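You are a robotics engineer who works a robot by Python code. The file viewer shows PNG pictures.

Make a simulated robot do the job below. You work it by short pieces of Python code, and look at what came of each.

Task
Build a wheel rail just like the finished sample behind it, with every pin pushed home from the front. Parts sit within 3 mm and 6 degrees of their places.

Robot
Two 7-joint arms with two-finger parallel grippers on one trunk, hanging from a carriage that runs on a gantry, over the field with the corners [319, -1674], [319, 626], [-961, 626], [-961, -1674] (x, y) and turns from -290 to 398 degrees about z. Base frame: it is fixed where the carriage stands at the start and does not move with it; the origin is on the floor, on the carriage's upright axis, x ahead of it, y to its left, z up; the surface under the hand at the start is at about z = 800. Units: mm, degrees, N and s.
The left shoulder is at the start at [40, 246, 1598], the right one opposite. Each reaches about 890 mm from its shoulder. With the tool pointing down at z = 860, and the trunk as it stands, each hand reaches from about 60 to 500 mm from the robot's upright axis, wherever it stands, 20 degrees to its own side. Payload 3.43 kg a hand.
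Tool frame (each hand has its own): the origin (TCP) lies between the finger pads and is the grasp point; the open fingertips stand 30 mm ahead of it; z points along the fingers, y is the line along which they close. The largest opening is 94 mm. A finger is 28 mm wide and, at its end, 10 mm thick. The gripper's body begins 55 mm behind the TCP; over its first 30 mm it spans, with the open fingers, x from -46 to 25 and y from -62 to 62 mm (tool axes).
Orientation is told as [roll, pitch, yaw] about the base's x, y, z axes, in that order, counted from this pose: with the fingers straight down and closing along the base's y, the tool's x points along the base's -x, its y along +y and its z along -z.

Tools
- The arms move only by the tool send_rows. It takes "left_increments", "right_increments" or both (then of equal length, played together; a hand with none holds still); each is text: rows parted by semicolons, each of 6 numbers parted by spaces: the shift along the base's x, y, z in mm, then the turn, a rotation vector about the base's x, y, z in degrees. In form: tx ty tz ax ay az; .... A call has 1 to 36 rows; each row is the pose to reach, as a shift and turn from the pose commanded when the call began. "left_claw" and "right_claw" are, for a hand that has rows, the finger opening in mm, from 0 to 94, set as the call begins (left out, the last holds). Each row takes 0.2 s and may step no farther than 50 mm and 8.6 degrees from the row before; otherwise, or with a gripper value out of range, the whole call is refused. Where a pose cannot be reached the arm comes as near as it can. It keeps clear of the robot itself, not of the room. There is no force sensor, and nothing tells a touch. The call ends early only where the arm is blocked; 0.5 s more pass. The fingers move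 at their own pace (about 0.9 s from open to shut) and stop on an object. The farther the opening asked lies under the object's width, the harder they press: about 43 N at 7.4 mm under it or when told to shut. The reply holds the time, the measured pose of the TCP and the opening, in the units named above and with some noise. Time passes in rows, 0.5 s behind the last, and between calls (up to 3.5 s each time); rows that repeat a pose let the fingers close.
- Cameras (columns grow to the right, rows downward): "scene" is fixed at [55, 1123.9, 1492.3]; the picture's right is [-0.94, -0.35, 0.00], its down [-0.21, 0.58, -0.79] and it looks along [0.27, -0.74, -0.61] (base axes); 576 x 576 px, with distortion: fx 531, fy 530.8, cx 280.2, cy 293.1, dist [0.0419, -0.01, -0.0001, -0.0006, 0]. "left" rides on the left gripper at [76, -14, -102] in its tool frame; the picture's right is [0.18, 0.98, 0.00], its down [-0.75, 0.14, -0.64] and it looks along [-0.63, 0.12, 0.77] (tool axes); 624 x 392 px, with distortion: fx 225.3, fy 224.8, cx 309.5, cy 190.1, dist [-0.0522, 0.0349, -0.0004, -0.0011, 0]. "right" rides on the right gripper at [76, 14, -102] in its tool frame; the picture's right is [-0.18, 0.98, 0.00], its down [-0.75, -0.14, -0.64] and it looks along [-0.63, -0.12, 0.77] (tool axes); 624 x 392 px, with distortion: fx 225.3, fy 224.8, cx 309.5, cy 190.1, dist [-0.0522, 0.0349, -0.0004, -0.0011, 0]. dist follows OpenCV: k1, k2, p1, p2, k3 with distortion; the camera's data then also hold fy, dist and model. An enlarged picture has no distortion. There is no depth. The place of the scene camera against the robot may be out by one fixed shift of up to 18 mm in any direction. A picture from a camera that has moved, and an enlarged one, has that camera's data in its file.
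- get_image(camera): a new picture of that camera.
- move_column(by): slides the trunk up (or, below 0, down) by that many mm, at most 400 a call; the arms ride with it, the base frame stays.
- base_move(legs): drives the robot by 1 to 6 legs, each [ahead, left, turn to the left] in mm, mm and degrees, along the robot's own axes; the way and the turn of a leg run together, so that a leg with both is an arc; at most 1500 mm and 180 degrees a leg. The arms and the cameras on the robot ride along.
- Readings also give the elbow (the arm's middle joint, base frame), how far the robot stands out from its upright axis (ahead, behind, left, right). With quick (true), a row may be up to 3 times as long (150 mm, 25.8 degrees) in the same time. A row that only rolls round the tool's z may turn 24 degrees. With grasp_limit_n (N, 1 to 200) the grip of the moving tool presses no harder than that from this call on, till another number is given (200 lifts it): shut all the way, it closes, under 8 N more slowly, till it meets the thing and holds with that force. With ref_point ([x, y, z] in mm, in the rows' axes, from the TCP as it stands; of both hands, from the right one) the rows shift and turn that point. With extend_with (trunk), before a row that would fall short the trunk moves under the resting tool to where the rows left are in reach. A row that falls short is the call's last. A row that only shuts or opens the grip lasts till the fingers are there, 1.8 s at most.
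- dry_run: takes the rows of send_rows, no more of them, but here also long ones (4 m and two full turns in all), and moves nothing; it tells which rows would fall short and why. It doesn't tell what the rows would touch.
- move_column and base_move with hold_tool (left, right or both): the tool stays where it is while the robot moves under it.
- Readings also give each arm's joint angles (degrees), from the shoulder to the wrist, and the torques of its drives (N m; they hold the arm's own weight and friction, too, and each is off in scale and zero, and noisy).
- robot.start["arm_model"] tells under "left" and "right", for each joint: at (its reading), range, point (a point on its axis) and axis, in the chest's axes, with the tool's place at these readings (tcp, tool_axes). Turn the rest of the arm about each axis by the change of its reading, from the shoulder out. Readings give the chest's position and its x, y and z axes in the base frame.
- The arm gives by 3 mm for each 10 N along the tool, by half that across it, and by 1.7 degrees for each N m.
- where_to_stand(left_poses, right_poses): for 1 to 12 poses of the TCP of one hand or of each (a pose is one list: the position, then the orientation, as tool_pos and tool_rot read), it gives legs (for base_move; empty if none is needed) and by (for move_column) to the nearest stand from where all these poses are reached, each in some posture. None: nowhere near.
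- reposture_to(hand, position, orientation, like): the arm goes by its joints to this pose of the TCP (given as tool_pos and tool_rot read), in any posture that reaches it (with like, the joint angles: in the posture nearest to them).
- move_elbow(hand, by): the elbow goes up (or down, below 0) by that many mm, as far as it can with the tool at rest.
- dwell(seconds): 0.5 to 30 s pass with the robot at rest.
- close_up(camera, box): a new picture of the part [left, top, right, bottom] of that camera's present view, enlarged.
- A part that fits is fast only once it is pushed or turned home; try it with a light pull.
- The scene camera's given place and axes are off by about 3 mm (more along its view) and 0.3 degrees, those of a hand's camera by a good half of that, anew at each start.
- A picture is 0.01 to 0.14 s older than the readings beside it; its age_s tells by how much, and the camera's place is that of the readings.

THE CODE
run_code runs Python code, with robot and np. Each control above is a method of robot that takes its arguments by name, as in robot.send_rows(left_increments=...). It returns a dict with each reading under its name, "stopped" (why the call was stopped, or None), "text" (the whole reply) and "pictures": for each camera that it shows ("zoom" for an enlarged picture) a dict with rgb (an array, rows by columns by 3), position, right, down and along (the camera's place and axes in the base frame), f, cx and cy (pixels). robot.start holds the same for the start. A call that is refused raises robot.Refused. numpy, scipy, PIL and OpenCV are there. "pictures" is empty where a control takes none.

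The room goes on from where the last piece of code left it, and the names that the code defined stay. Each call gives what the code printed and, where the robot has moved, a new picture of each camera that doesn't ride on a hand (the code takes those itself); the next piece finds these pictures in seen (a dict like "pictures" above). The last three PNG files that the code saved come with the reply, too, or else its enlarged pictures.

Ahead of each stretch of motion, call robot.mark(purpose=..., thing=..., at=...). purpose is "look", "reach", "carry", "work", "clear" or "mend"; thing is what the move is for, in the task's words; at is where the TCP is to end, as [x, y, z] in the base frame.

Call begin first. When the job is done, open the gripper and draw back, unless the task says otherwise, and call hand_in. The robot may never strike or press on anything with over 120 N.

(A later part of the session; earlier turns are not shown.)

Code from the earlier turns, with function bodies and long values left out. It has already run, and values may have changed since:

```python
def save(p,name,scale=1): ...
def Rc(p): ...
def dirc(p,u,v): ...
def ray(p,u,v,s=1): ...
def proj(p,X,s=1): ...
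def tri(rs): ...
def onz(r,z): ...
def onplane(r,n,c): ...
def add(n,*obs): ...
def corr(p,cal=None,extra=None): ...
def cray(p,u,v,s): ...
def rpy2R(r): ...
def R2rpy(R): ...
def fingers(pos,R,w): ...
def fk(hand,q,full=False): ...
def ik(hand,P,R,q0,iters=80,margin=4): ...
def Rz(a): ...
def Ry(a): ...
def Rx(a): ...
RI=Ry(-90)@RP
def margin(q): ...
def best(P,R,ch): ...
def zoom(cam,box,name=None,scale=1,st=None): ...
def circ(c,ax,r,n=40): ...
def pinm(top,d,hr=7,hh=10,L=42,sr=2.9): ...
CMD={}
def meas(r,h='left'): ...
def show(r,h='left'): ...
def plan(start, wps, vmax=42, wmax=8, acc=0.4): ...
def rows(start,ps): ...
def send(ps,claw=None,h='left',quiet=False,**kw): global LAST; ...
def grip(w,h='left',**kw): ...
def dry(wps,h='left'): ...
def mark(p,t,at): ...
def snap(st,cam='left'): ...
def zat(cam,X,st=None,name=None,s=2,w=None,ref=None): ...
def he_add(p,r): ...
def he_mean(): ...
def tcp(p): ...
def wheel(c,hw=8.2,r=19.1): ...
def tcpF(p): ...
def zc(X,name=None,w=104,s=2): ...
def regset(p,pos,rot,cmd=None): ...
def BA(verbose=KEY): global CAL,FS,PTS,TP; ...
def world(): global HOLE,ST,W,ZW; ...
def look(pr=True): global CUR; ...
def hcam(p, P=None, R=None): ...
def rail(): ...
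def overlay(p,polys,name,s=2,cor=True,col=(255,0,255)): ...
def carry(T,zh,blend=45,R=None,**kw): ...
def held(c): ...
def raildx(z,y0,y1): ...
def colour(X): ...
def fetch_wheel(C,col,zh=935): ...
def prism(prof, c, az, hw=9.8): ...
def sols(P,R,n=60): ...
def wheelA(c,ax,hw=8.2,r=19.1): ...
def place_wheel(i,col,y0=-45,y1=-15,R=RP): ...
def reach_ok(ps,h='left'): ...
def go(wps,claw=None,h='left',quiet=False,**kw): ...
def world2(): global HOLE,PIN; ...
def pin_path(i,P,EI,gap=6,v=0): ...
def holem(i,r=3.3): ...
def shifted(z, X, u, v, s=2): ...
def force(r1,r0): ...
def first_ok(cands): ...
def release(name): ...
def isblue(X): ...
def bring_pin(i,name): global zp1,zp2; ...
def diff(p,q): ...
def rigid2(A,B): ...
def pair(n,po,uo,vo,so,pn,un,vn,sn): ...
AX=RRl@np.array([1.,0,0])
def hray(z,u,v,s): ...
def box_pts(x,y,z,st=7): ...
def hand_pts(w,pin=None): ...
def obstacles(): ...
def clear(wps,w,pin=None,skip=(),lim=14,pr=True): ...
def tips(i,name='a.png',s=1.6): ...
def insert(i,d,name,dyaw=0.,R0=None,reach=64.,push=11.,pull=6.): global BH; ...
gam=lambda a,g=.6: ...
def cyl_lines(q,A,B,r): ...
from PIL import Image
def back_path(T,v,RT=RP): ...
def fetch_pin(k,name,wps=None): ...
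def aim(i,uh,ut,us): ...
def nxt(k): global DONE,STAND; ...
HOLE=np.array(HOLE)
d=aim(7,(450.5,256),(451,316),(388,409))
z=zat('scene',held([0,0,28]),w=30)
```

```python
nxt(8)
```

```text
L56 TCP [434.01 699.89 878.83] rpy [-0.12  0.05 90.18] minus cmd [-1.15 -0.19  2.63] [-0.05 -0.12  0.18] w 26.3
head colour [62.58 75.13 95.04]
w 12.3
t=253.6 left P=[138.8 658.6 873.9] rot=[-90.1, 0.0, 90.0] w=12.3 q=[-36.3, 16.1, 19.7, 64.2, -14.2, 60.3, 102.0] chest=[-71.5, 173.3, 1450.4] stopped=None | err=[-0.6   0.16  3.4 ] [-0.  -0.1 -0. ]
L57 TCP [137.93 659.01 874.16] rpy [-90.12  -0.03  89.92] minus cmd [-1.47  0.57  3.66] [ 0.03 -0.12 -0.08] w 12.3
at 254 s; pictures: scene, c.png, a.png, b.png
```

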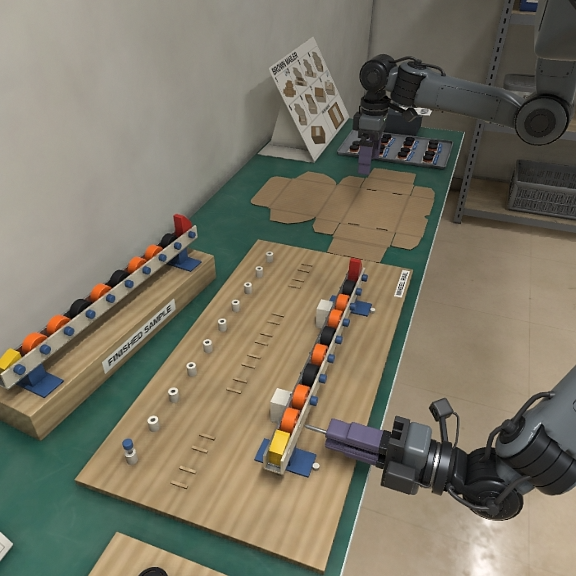

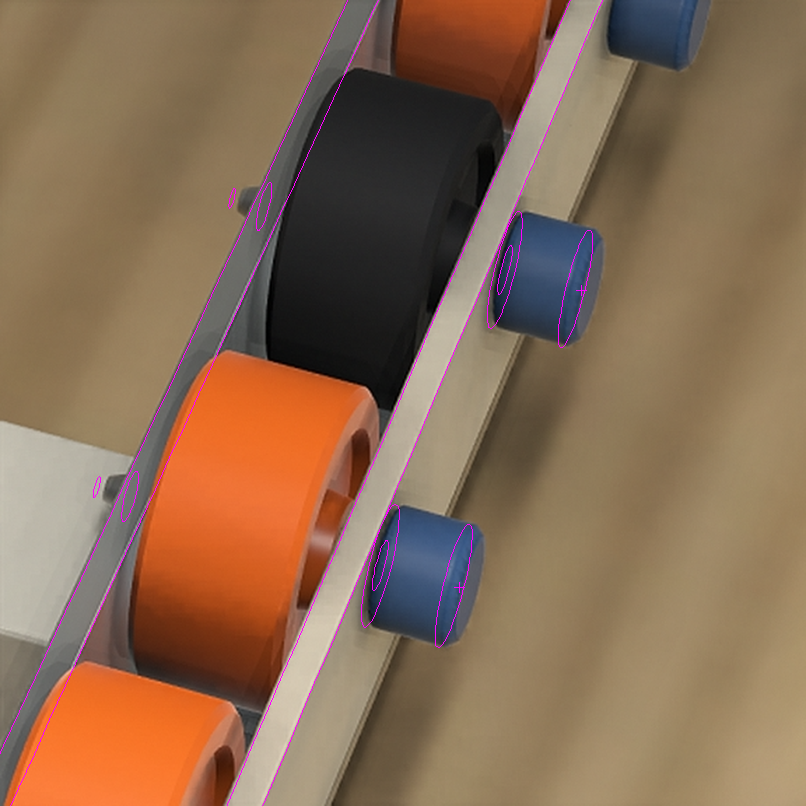

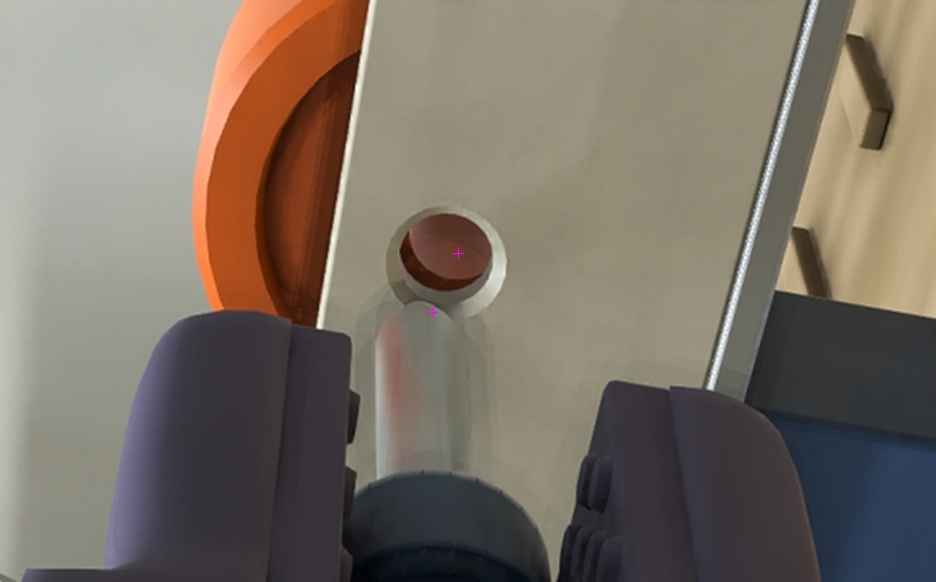

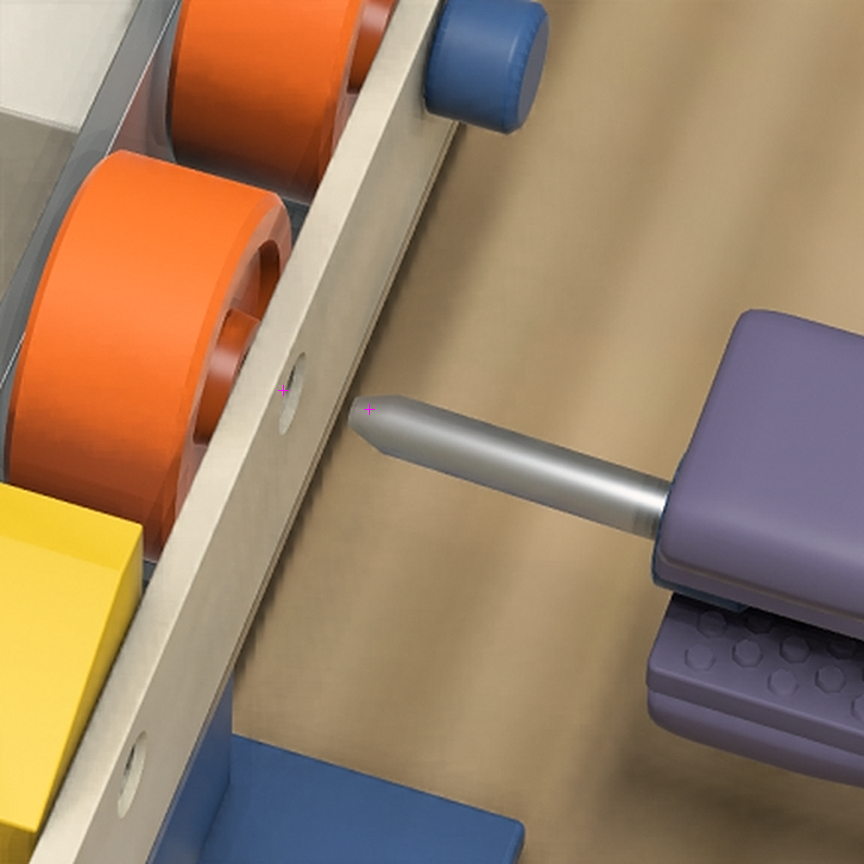

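```python
d=aim(8,(446.5,262.5),(421,324),(353,416))
assert abs(d[1])<2.5 and abs(d[2])<2.5 and 5<d[0]<12
insert(8,d+[0,0,.2],'pin 8',dyaw=.2,push=11,pull=6)
```

```text
cam shift [ 0.11 -0.41 -0.76] tip [203.8  660.08 874.06] res [0.022831849153064774, 0.022831849153064705] d [ 7.8  -1.64 -1.46] tip in tool [-1.56 -0.52 65.76] rpy [-90.12  -0.03  89.92]
half [-3.01  1.    1.26]
push [-10.91  -0.75   2.36] [ 17.37   4.74 -12.84]
pull [4.69 0.5  2.56] [-7.01  1.34 -1.01] came back 1.4000000000000057
at 257 s; pictures: scene, a.png, b.png
```

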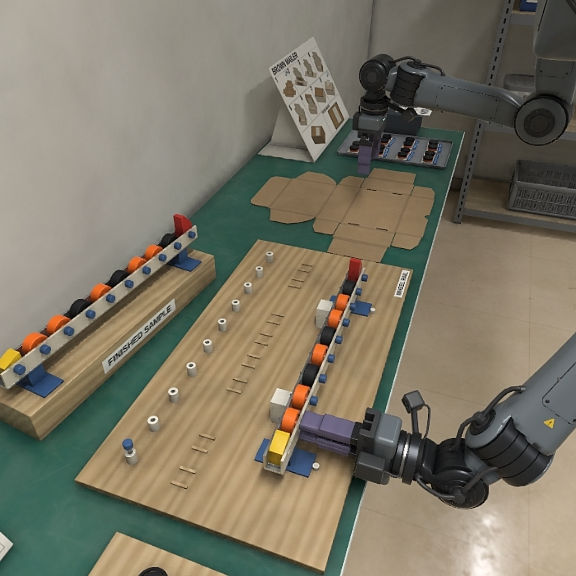

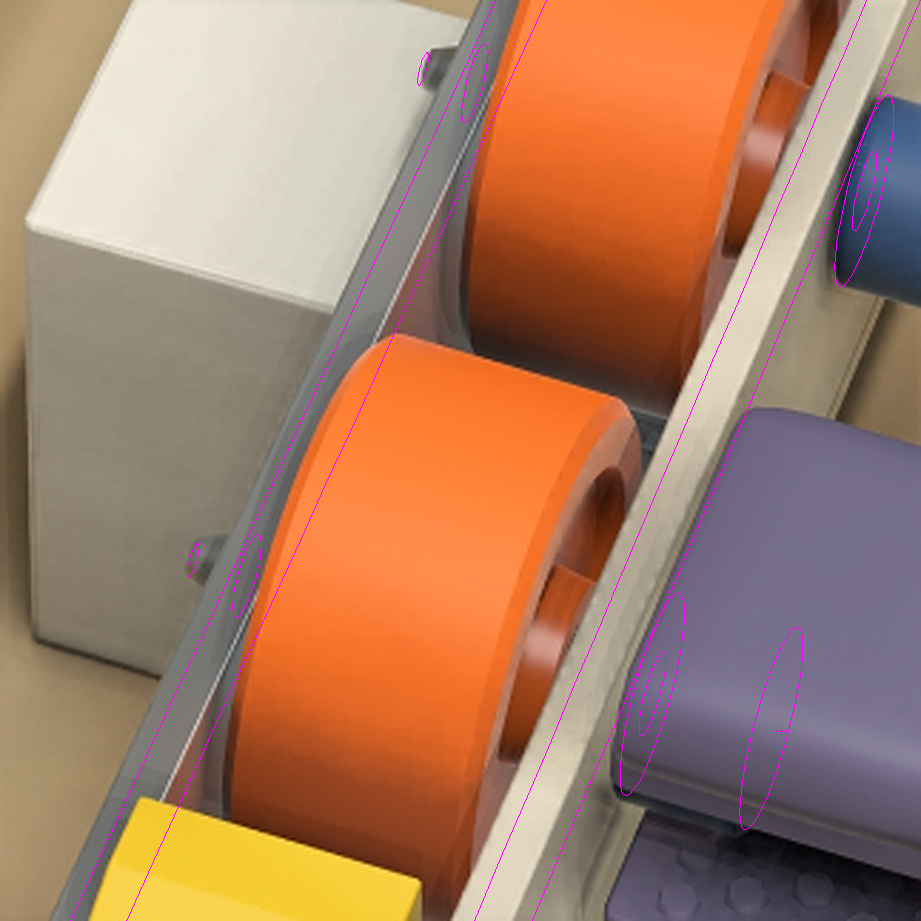

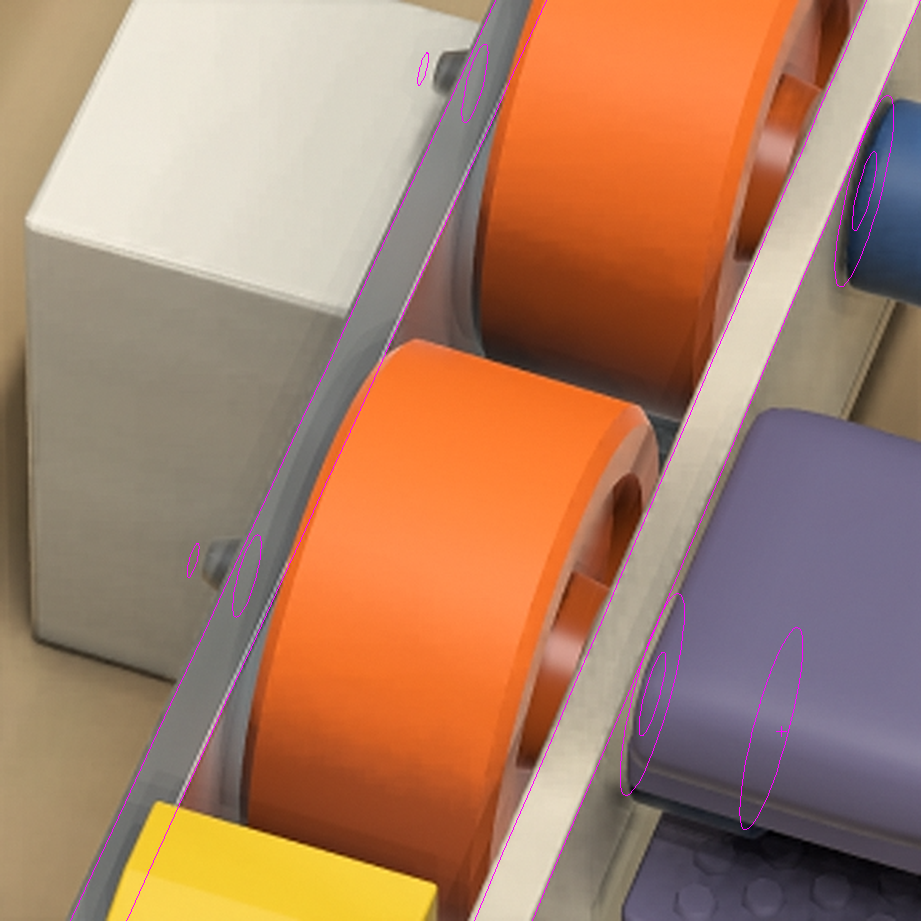

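```python
nxt(9)
```

```text
L58 TCP [432.47 761.38 879.11] rpy [-0.24  0.17 89.87] minus cmd [-2.26 -0.7   2.91] [-0.18 -0.24 -0.13] w 26.5
head colour [57.78 69.97 89.17]
w 12.6
t=269.3 left P=[138.5 706.4 873.9] rot=[-90.2, -0.2, 90.1] w=12.6 q=[-29.9, 19.6, 29.2, 52.1, -36.8, 62.4, 87.5] chest=[-72.6, 175.0, 1450.7] stopped=None | err=[-0.53 -0.04  3.4 ] [ 0.2 -0.2  0.1]
L59 TCP [138.36 706.66 874.48] rpy [-90.15  -0.2   90.1 ] minus cmd [-0.67  0.22  3.98] [ 0.2  -0.15  0.1 ] w 12.6
at 269 s; pictures: scene, c.png, a.png, b.png
```

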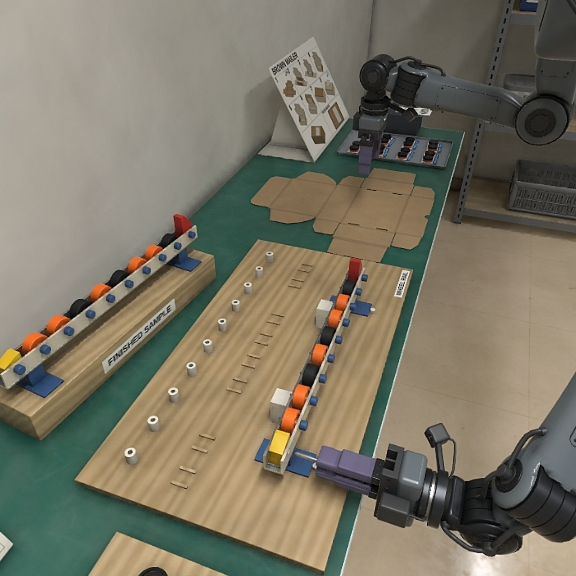

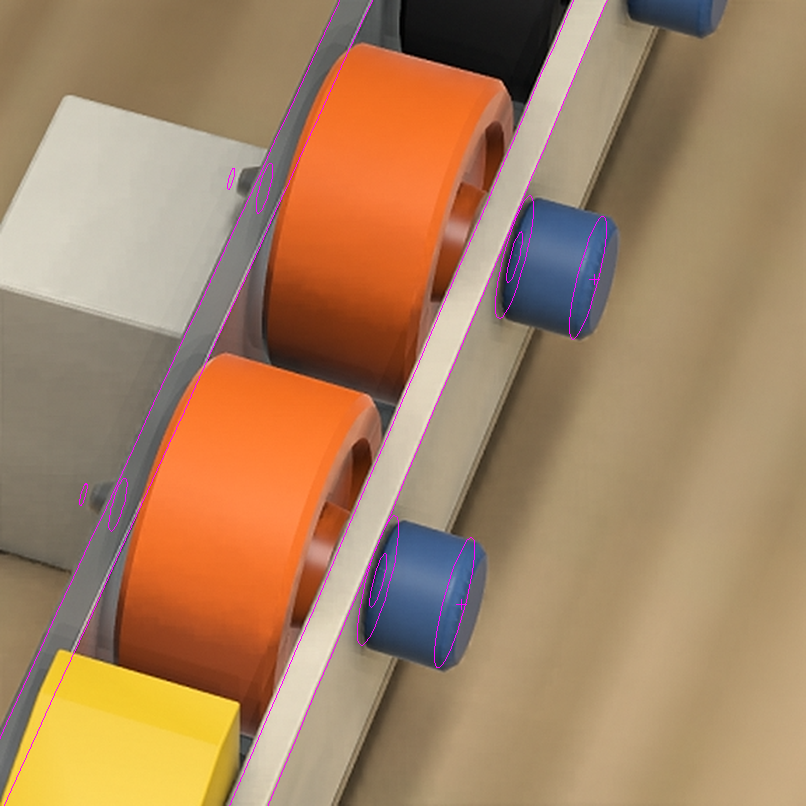

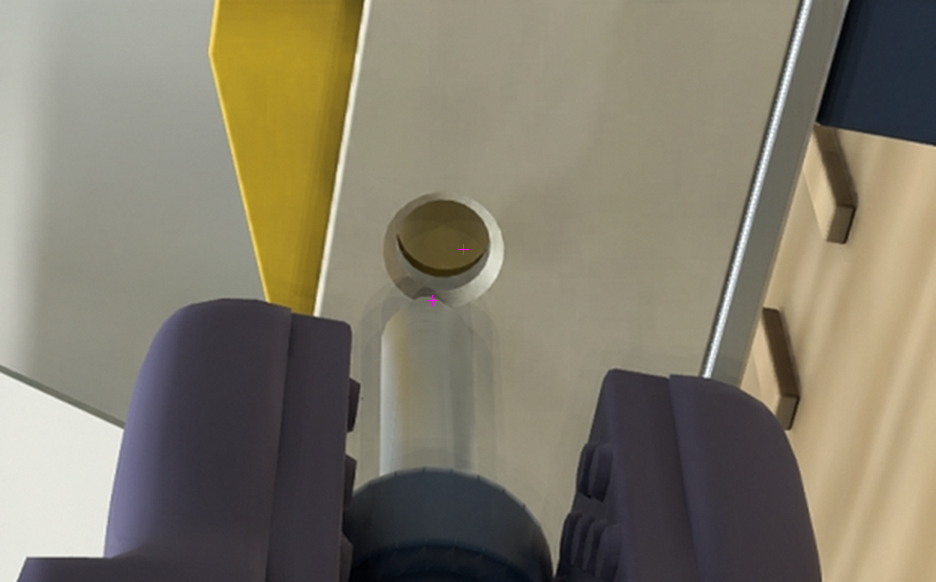

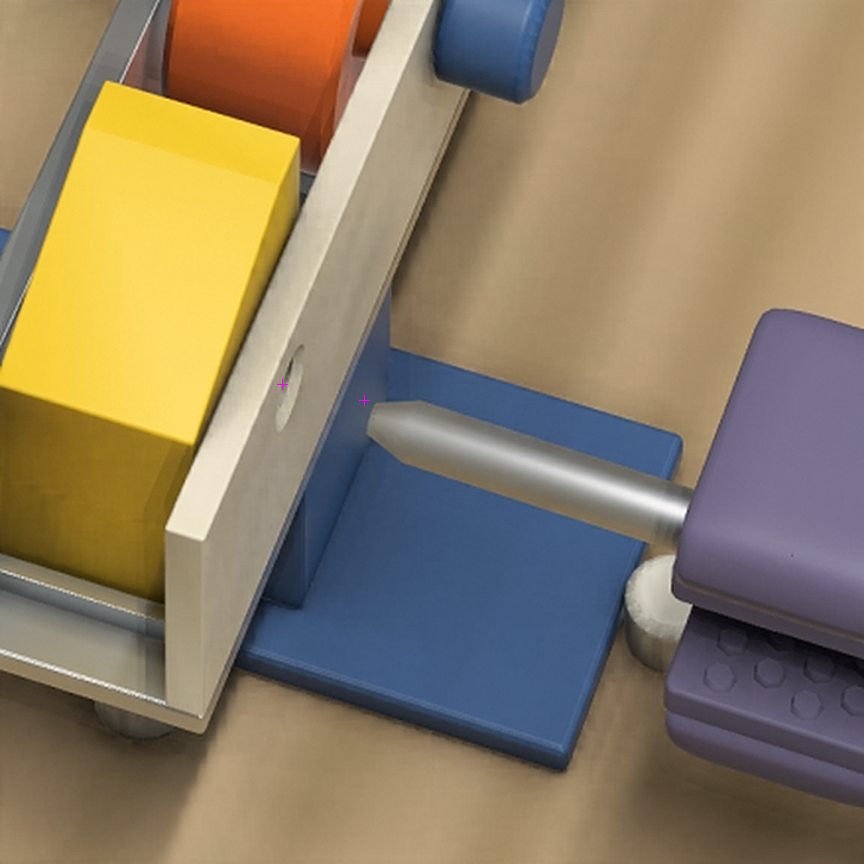

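```python
d=aim(9,(443.5,249.5),(427,318),(372,422))
```

```text
cam shift [-0.12  0.02 -1.4 ] tip [201.71 707.76 873.41] res [0.15619990855890706, 0.15619990855906823] d [ 9.52 -1.33 -0.81] tip in tool [-0.98 -0.16 63.47] rpy [-90.15  -0.2   90.1 ]
at 269 s; pictures: none, as the robot has not moved
```

```python
insert(9,d+[0,0,.2],'pin 9',dyaw=.1,push=10.5,pull=6)
```

```text
half [-4.04  0.17  1.12]
push [-10.54   0.03   2.22] [14.5   2.81 -6.96]
pull [ 3.46 -0.73  1.92] [-7.41  1.92  2.06] came back 2.5
at 273 s; pictures: scene, a.png, b.png
```

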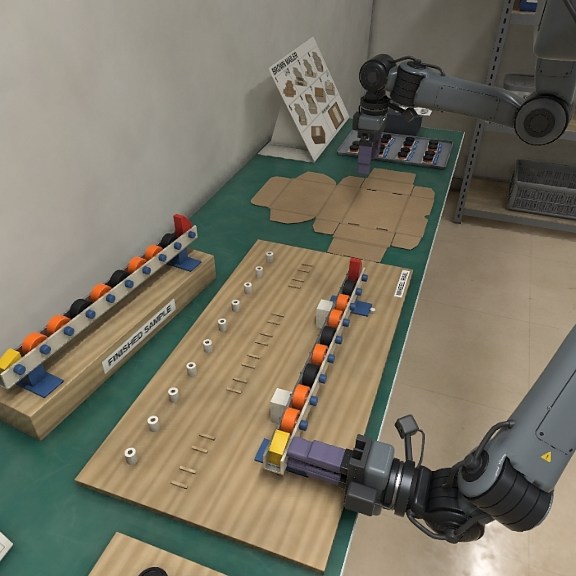

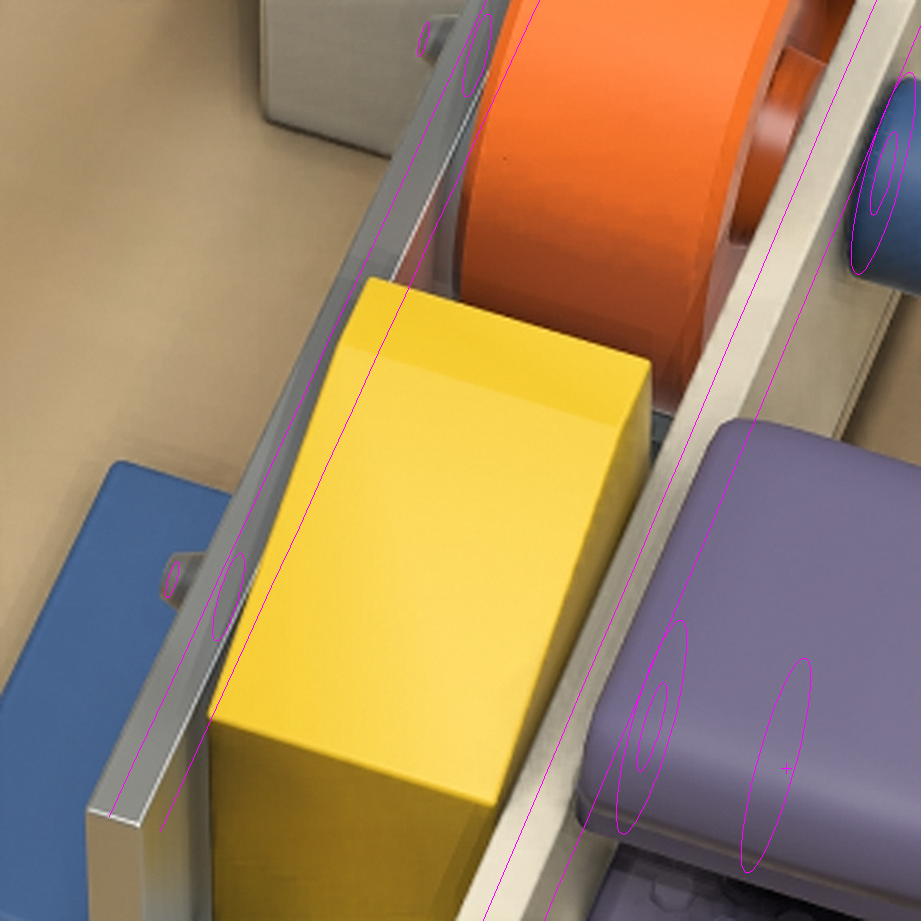

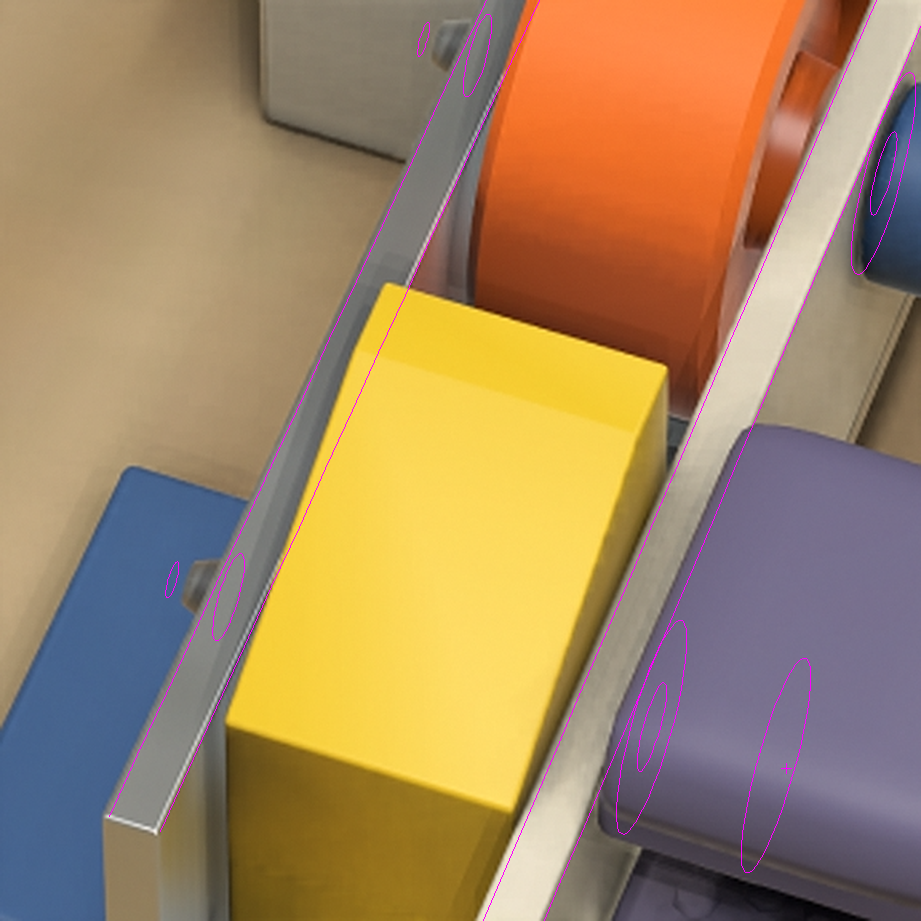

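```python
DONE=list(range(10)); STAND=[]
P,R=CMD['left']; E=np.array([105,P[1],925.])
wf=[([148,P[1],P[2]+1],R,10,14),(E,RI,0,30)]
clear(wf,36,lim=12); assert reach_ok(plan(CMD['left'],wf))[0]
mark('clear','pin 9',E); grip(36,quiet=True); go(wf)
for n,j,w in(('a.png',1.3,96),('b.png',5,96),('c.png',8.1,104)):
    X=HOLE[0]+(HOLE[9]-HOLE[0])*j/9+[10,0,0]; z=zat('scene',X,w=w); overlay(z,[],n,1.8)
```

```text
rows 6 near: {'board': (11.0, 0.8), 'rail': (9.7, 0.8), 'head9': (10.8, 0.8)}
t=276.3 left P=[104.4 705.5 925.8] rot=[-90.2, -0.1, 90.1] w=36.6 q=[-39.7, 13.8, 38.9, 68.5, -41.2, 56.5, 89.7] chest=[-70.7, 173.9, 1450.5] stopped=None | err=[-0.6   0.27  0.8 ] [ 0.1 -0.2  0.1]
at 276 s; pictures: scene, a.png, b.png, c.png
```

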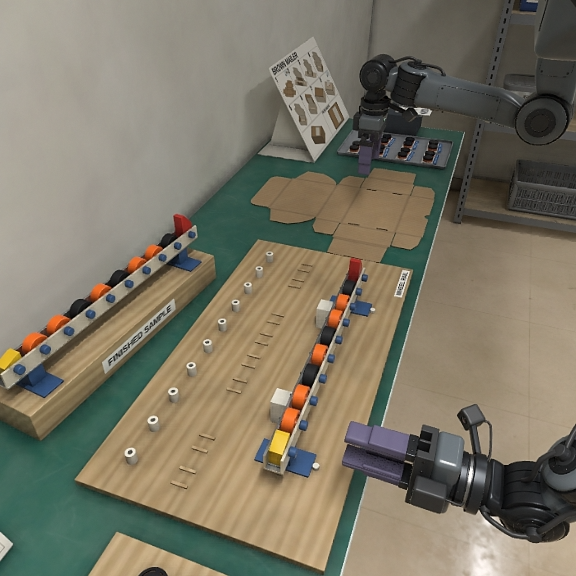

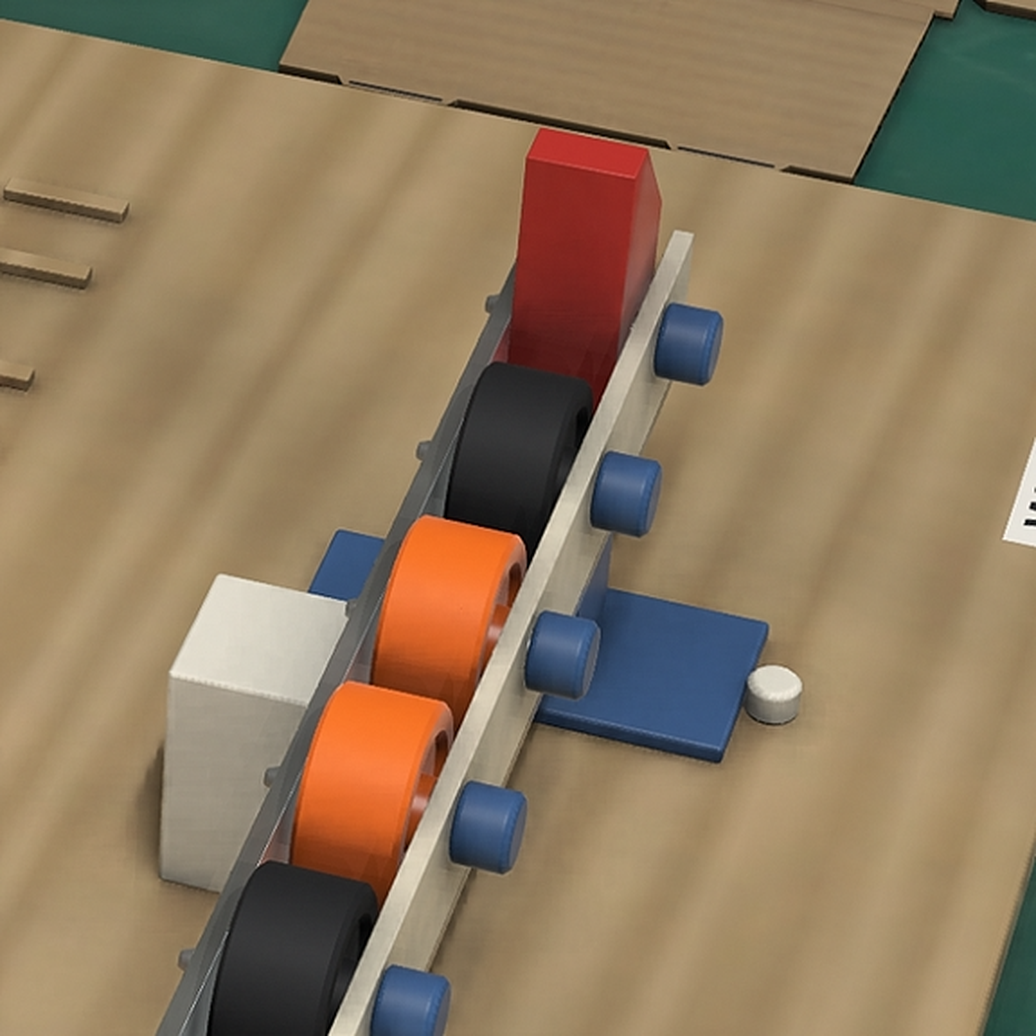

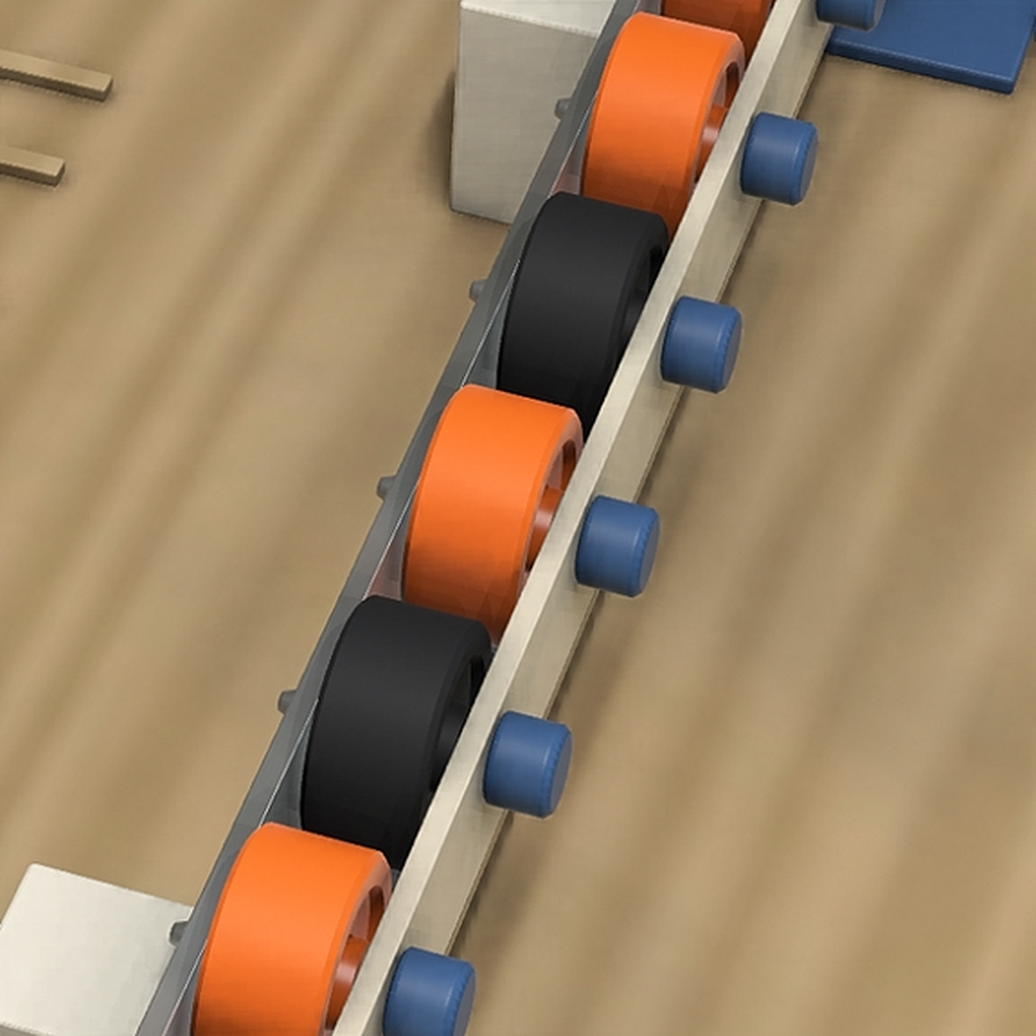

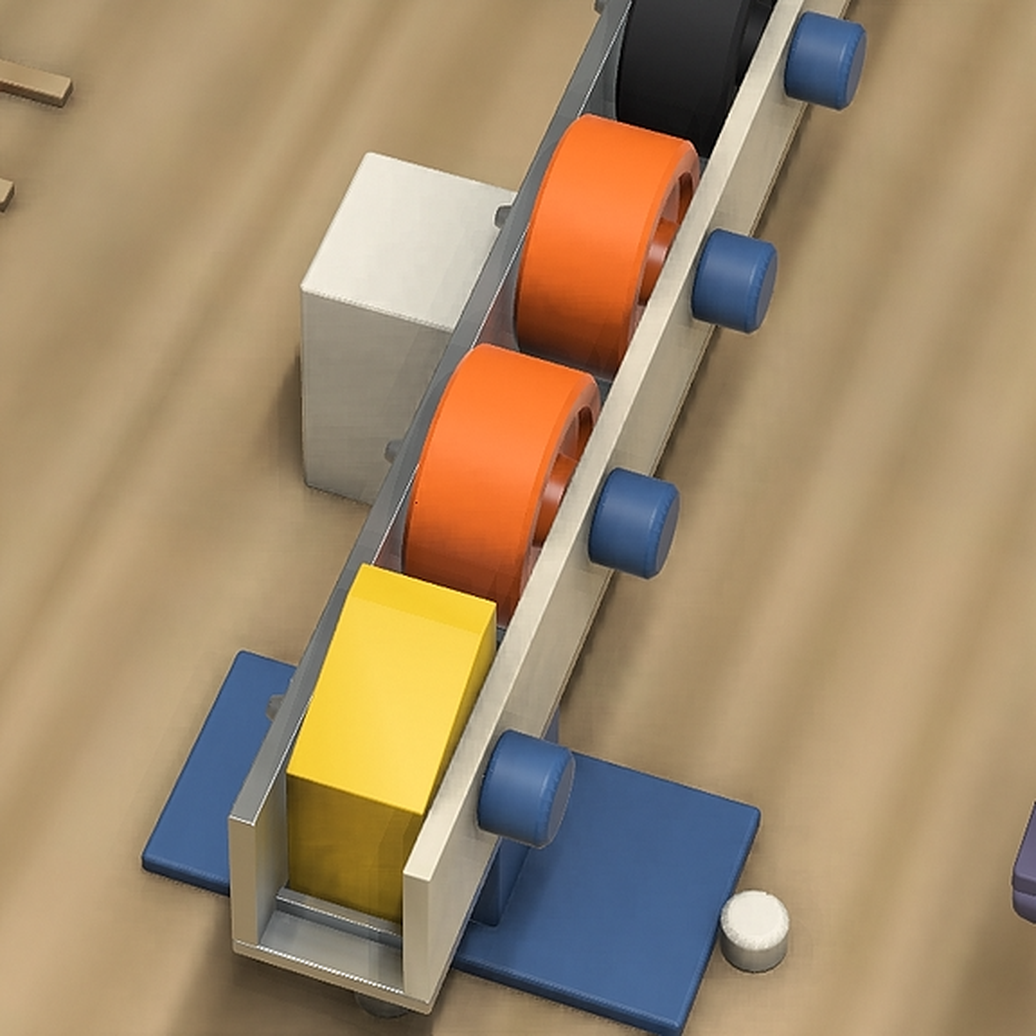

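```python
import cv2
from scipy.optimize import least_squares
tiles=[]; res=[]
for i in range(10):
    z=zat('scene',HOLE[i]+[-4,0,0],w=40); rgb=z['rgb'].astype(float)
    cam=corr(z) if True else z
    m=((rgb[...,2]-rgb[...,0])>18).astype(np.uint8)
    # outer end of the head: furthest blue extent along the axis, on the axis line and two parallels
    out=[]
    for dy in (0,):
        s=np.arange(2,16,.02); X=HOLE[i][None]-AX[None]*s[:,None]
        uv=proj(cam,X); 
        B=cv2.remap((rgb[...,2]-rgb[...,0]).astype(np.float32),uv[:,:1].astype(np.float32),uv[:,1:].astype(np.float32),cv2.INTER_LINEAR).ravel()
        k=np.argmax(B<0); out.append(s[k])
    # wall's front top edge near this hole
    s2=np.arange(-3,3,.02); X=HOLE[i]+[0,-14,8.0]+AX[None]*s2[:,None]; uv=proj(cam,X)
    G=cv2.remap(rgb.mean(2).astype(np.float32),uv[:,:1].astype(np.float32),uv[:,1:].astype(np.float32),cv2.INTER_LINEAR).ravel()
    g=np.gradient(cv2.GaussianBlur(G[:,None],(1,31),6).ravel()); e=s2[np.argmax(g[:230])]
    print(i,'blue ends at',np.round(out,2),'wall edge at',round(e,2),'stand-out',round(out[0]+e,2))
    tiles.append(cv2.resize(z['rgb'],(300,300),interpolation=cv2.INTER_AREA))
Image.fromarray(np.vstack([np.hstack(tiles[:5]),np.hstack(tiles[5:])])).save('a.png')
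z=robot.close_up(camera='scene',box=[0,200,220,420])['pictures']['zoom']; Image.fromarray(z['rgb']).resize((1000,1000),Image.LANCZOS).save('b.png')
p=robot.get_image(camera='left')['pictures']['left']; Image.fromarray(np.rot90(p['rgb'],-1)).resize((784,1248),Image.LANCZOS).save('c.png')
```

```text
0 blue ends at [11.66] wall edge at -0.78 stand-out 10.88
1 blue ends at [11.5] wall edge at -0.68 stand-out 10.82
2 blue ends at [2.] wall edge at -0.5 stand-out 1.5
3 blue ends at [11.4] wall edge at -0.38 stand-out 11.02
4 blue ends at [11.6] wall edge at -0.72 stand-out 10.88
5 blue ends at [11.74] wall edge at -0.78 stand-out 10.96
6 blue ends at [11.98] wall edge at -0.9 stand-out 11.08
7 blue ends at [12.06] wall edge at -0.86 stand-out 11.2
8 blue ends at [11.96] wall edge at -0.86 stand-out 11.1
9 blue ends at [2.] wall edge at -0.66 stand-out 1.34
at 276 s; pictures: a.png, b.png, c.png
```

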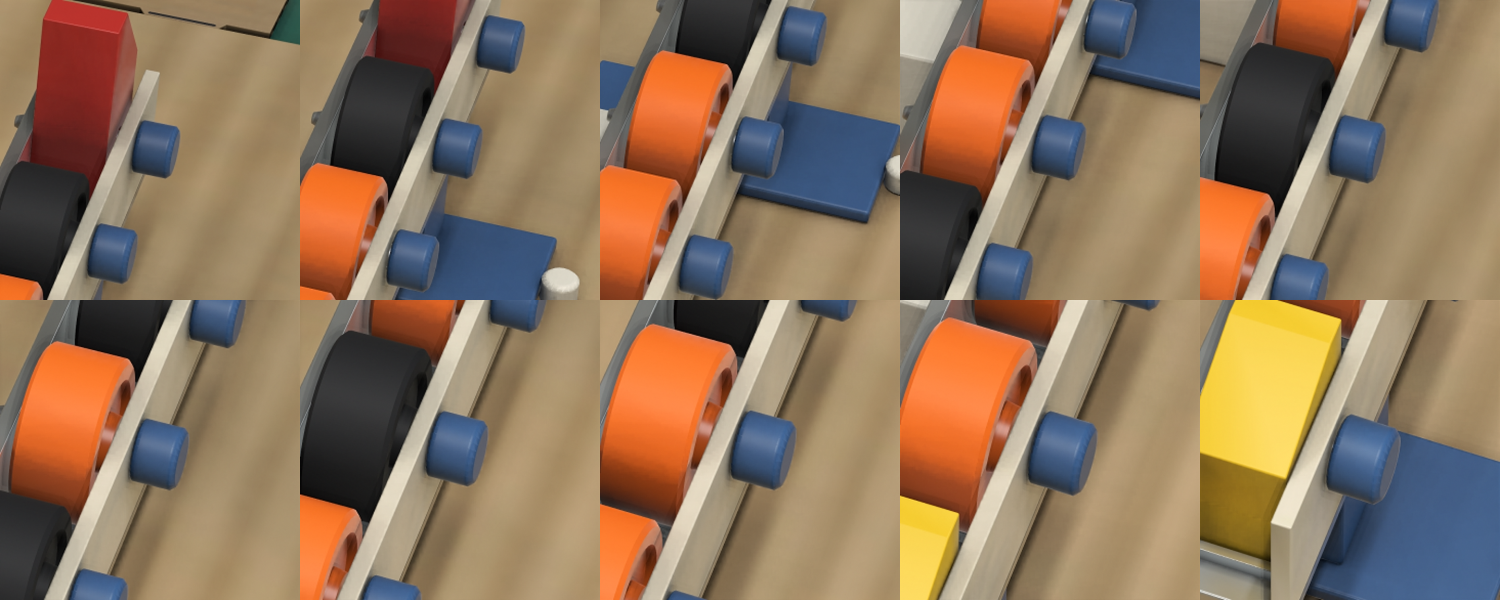

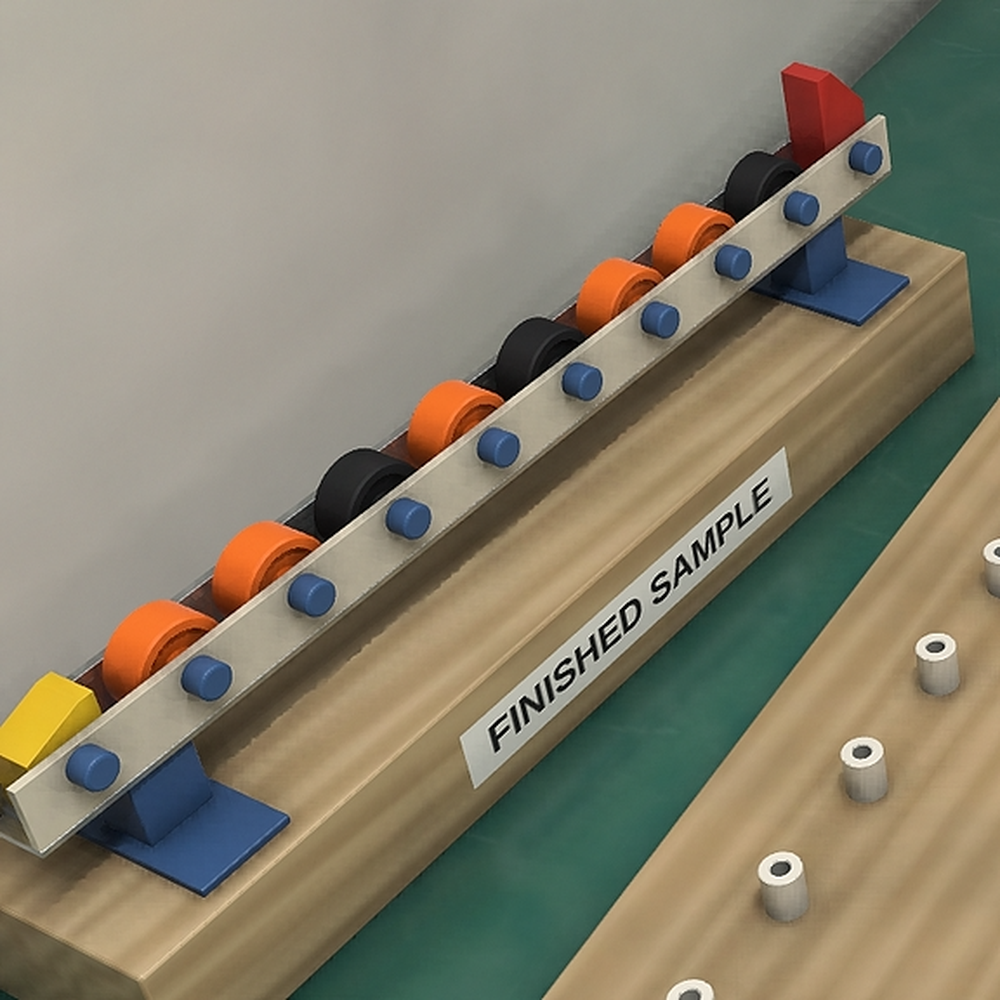

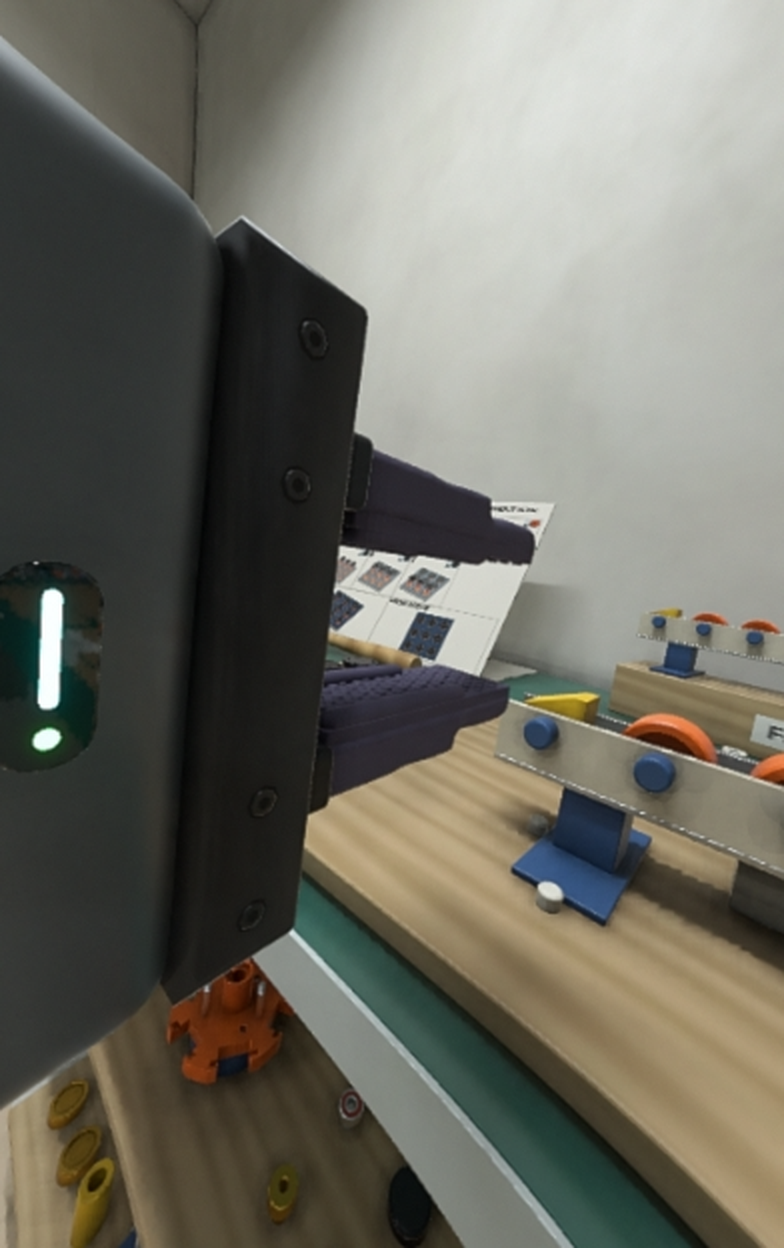

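```python
offs={1:-.68,2:-.5,3:-.38,7:-.86,8:-.86,9:-.66}; T_=[]
for i in (1,2,3,7,8,9):
    z=zat('scene',HOLE[i]+[10,0,0],w=46); H=HOLE[i]+AX*offs[i]
    overlay(z,pinm(H-AX*10,AX,hh=9.3,L=43),'t.png',1.6); im=np.array(Image.open('t.png').convert('RGB')); T_.append(im[300:620,100:921])
Image.fromarray(np.vstack(T_[:3])).save('a.png'); Image.fromarray(np.vstack(T_[3:])).save('b.png')
import os; os.remove('t.png')
```

```text
at 276 s; pictures: a.png, b.png
```

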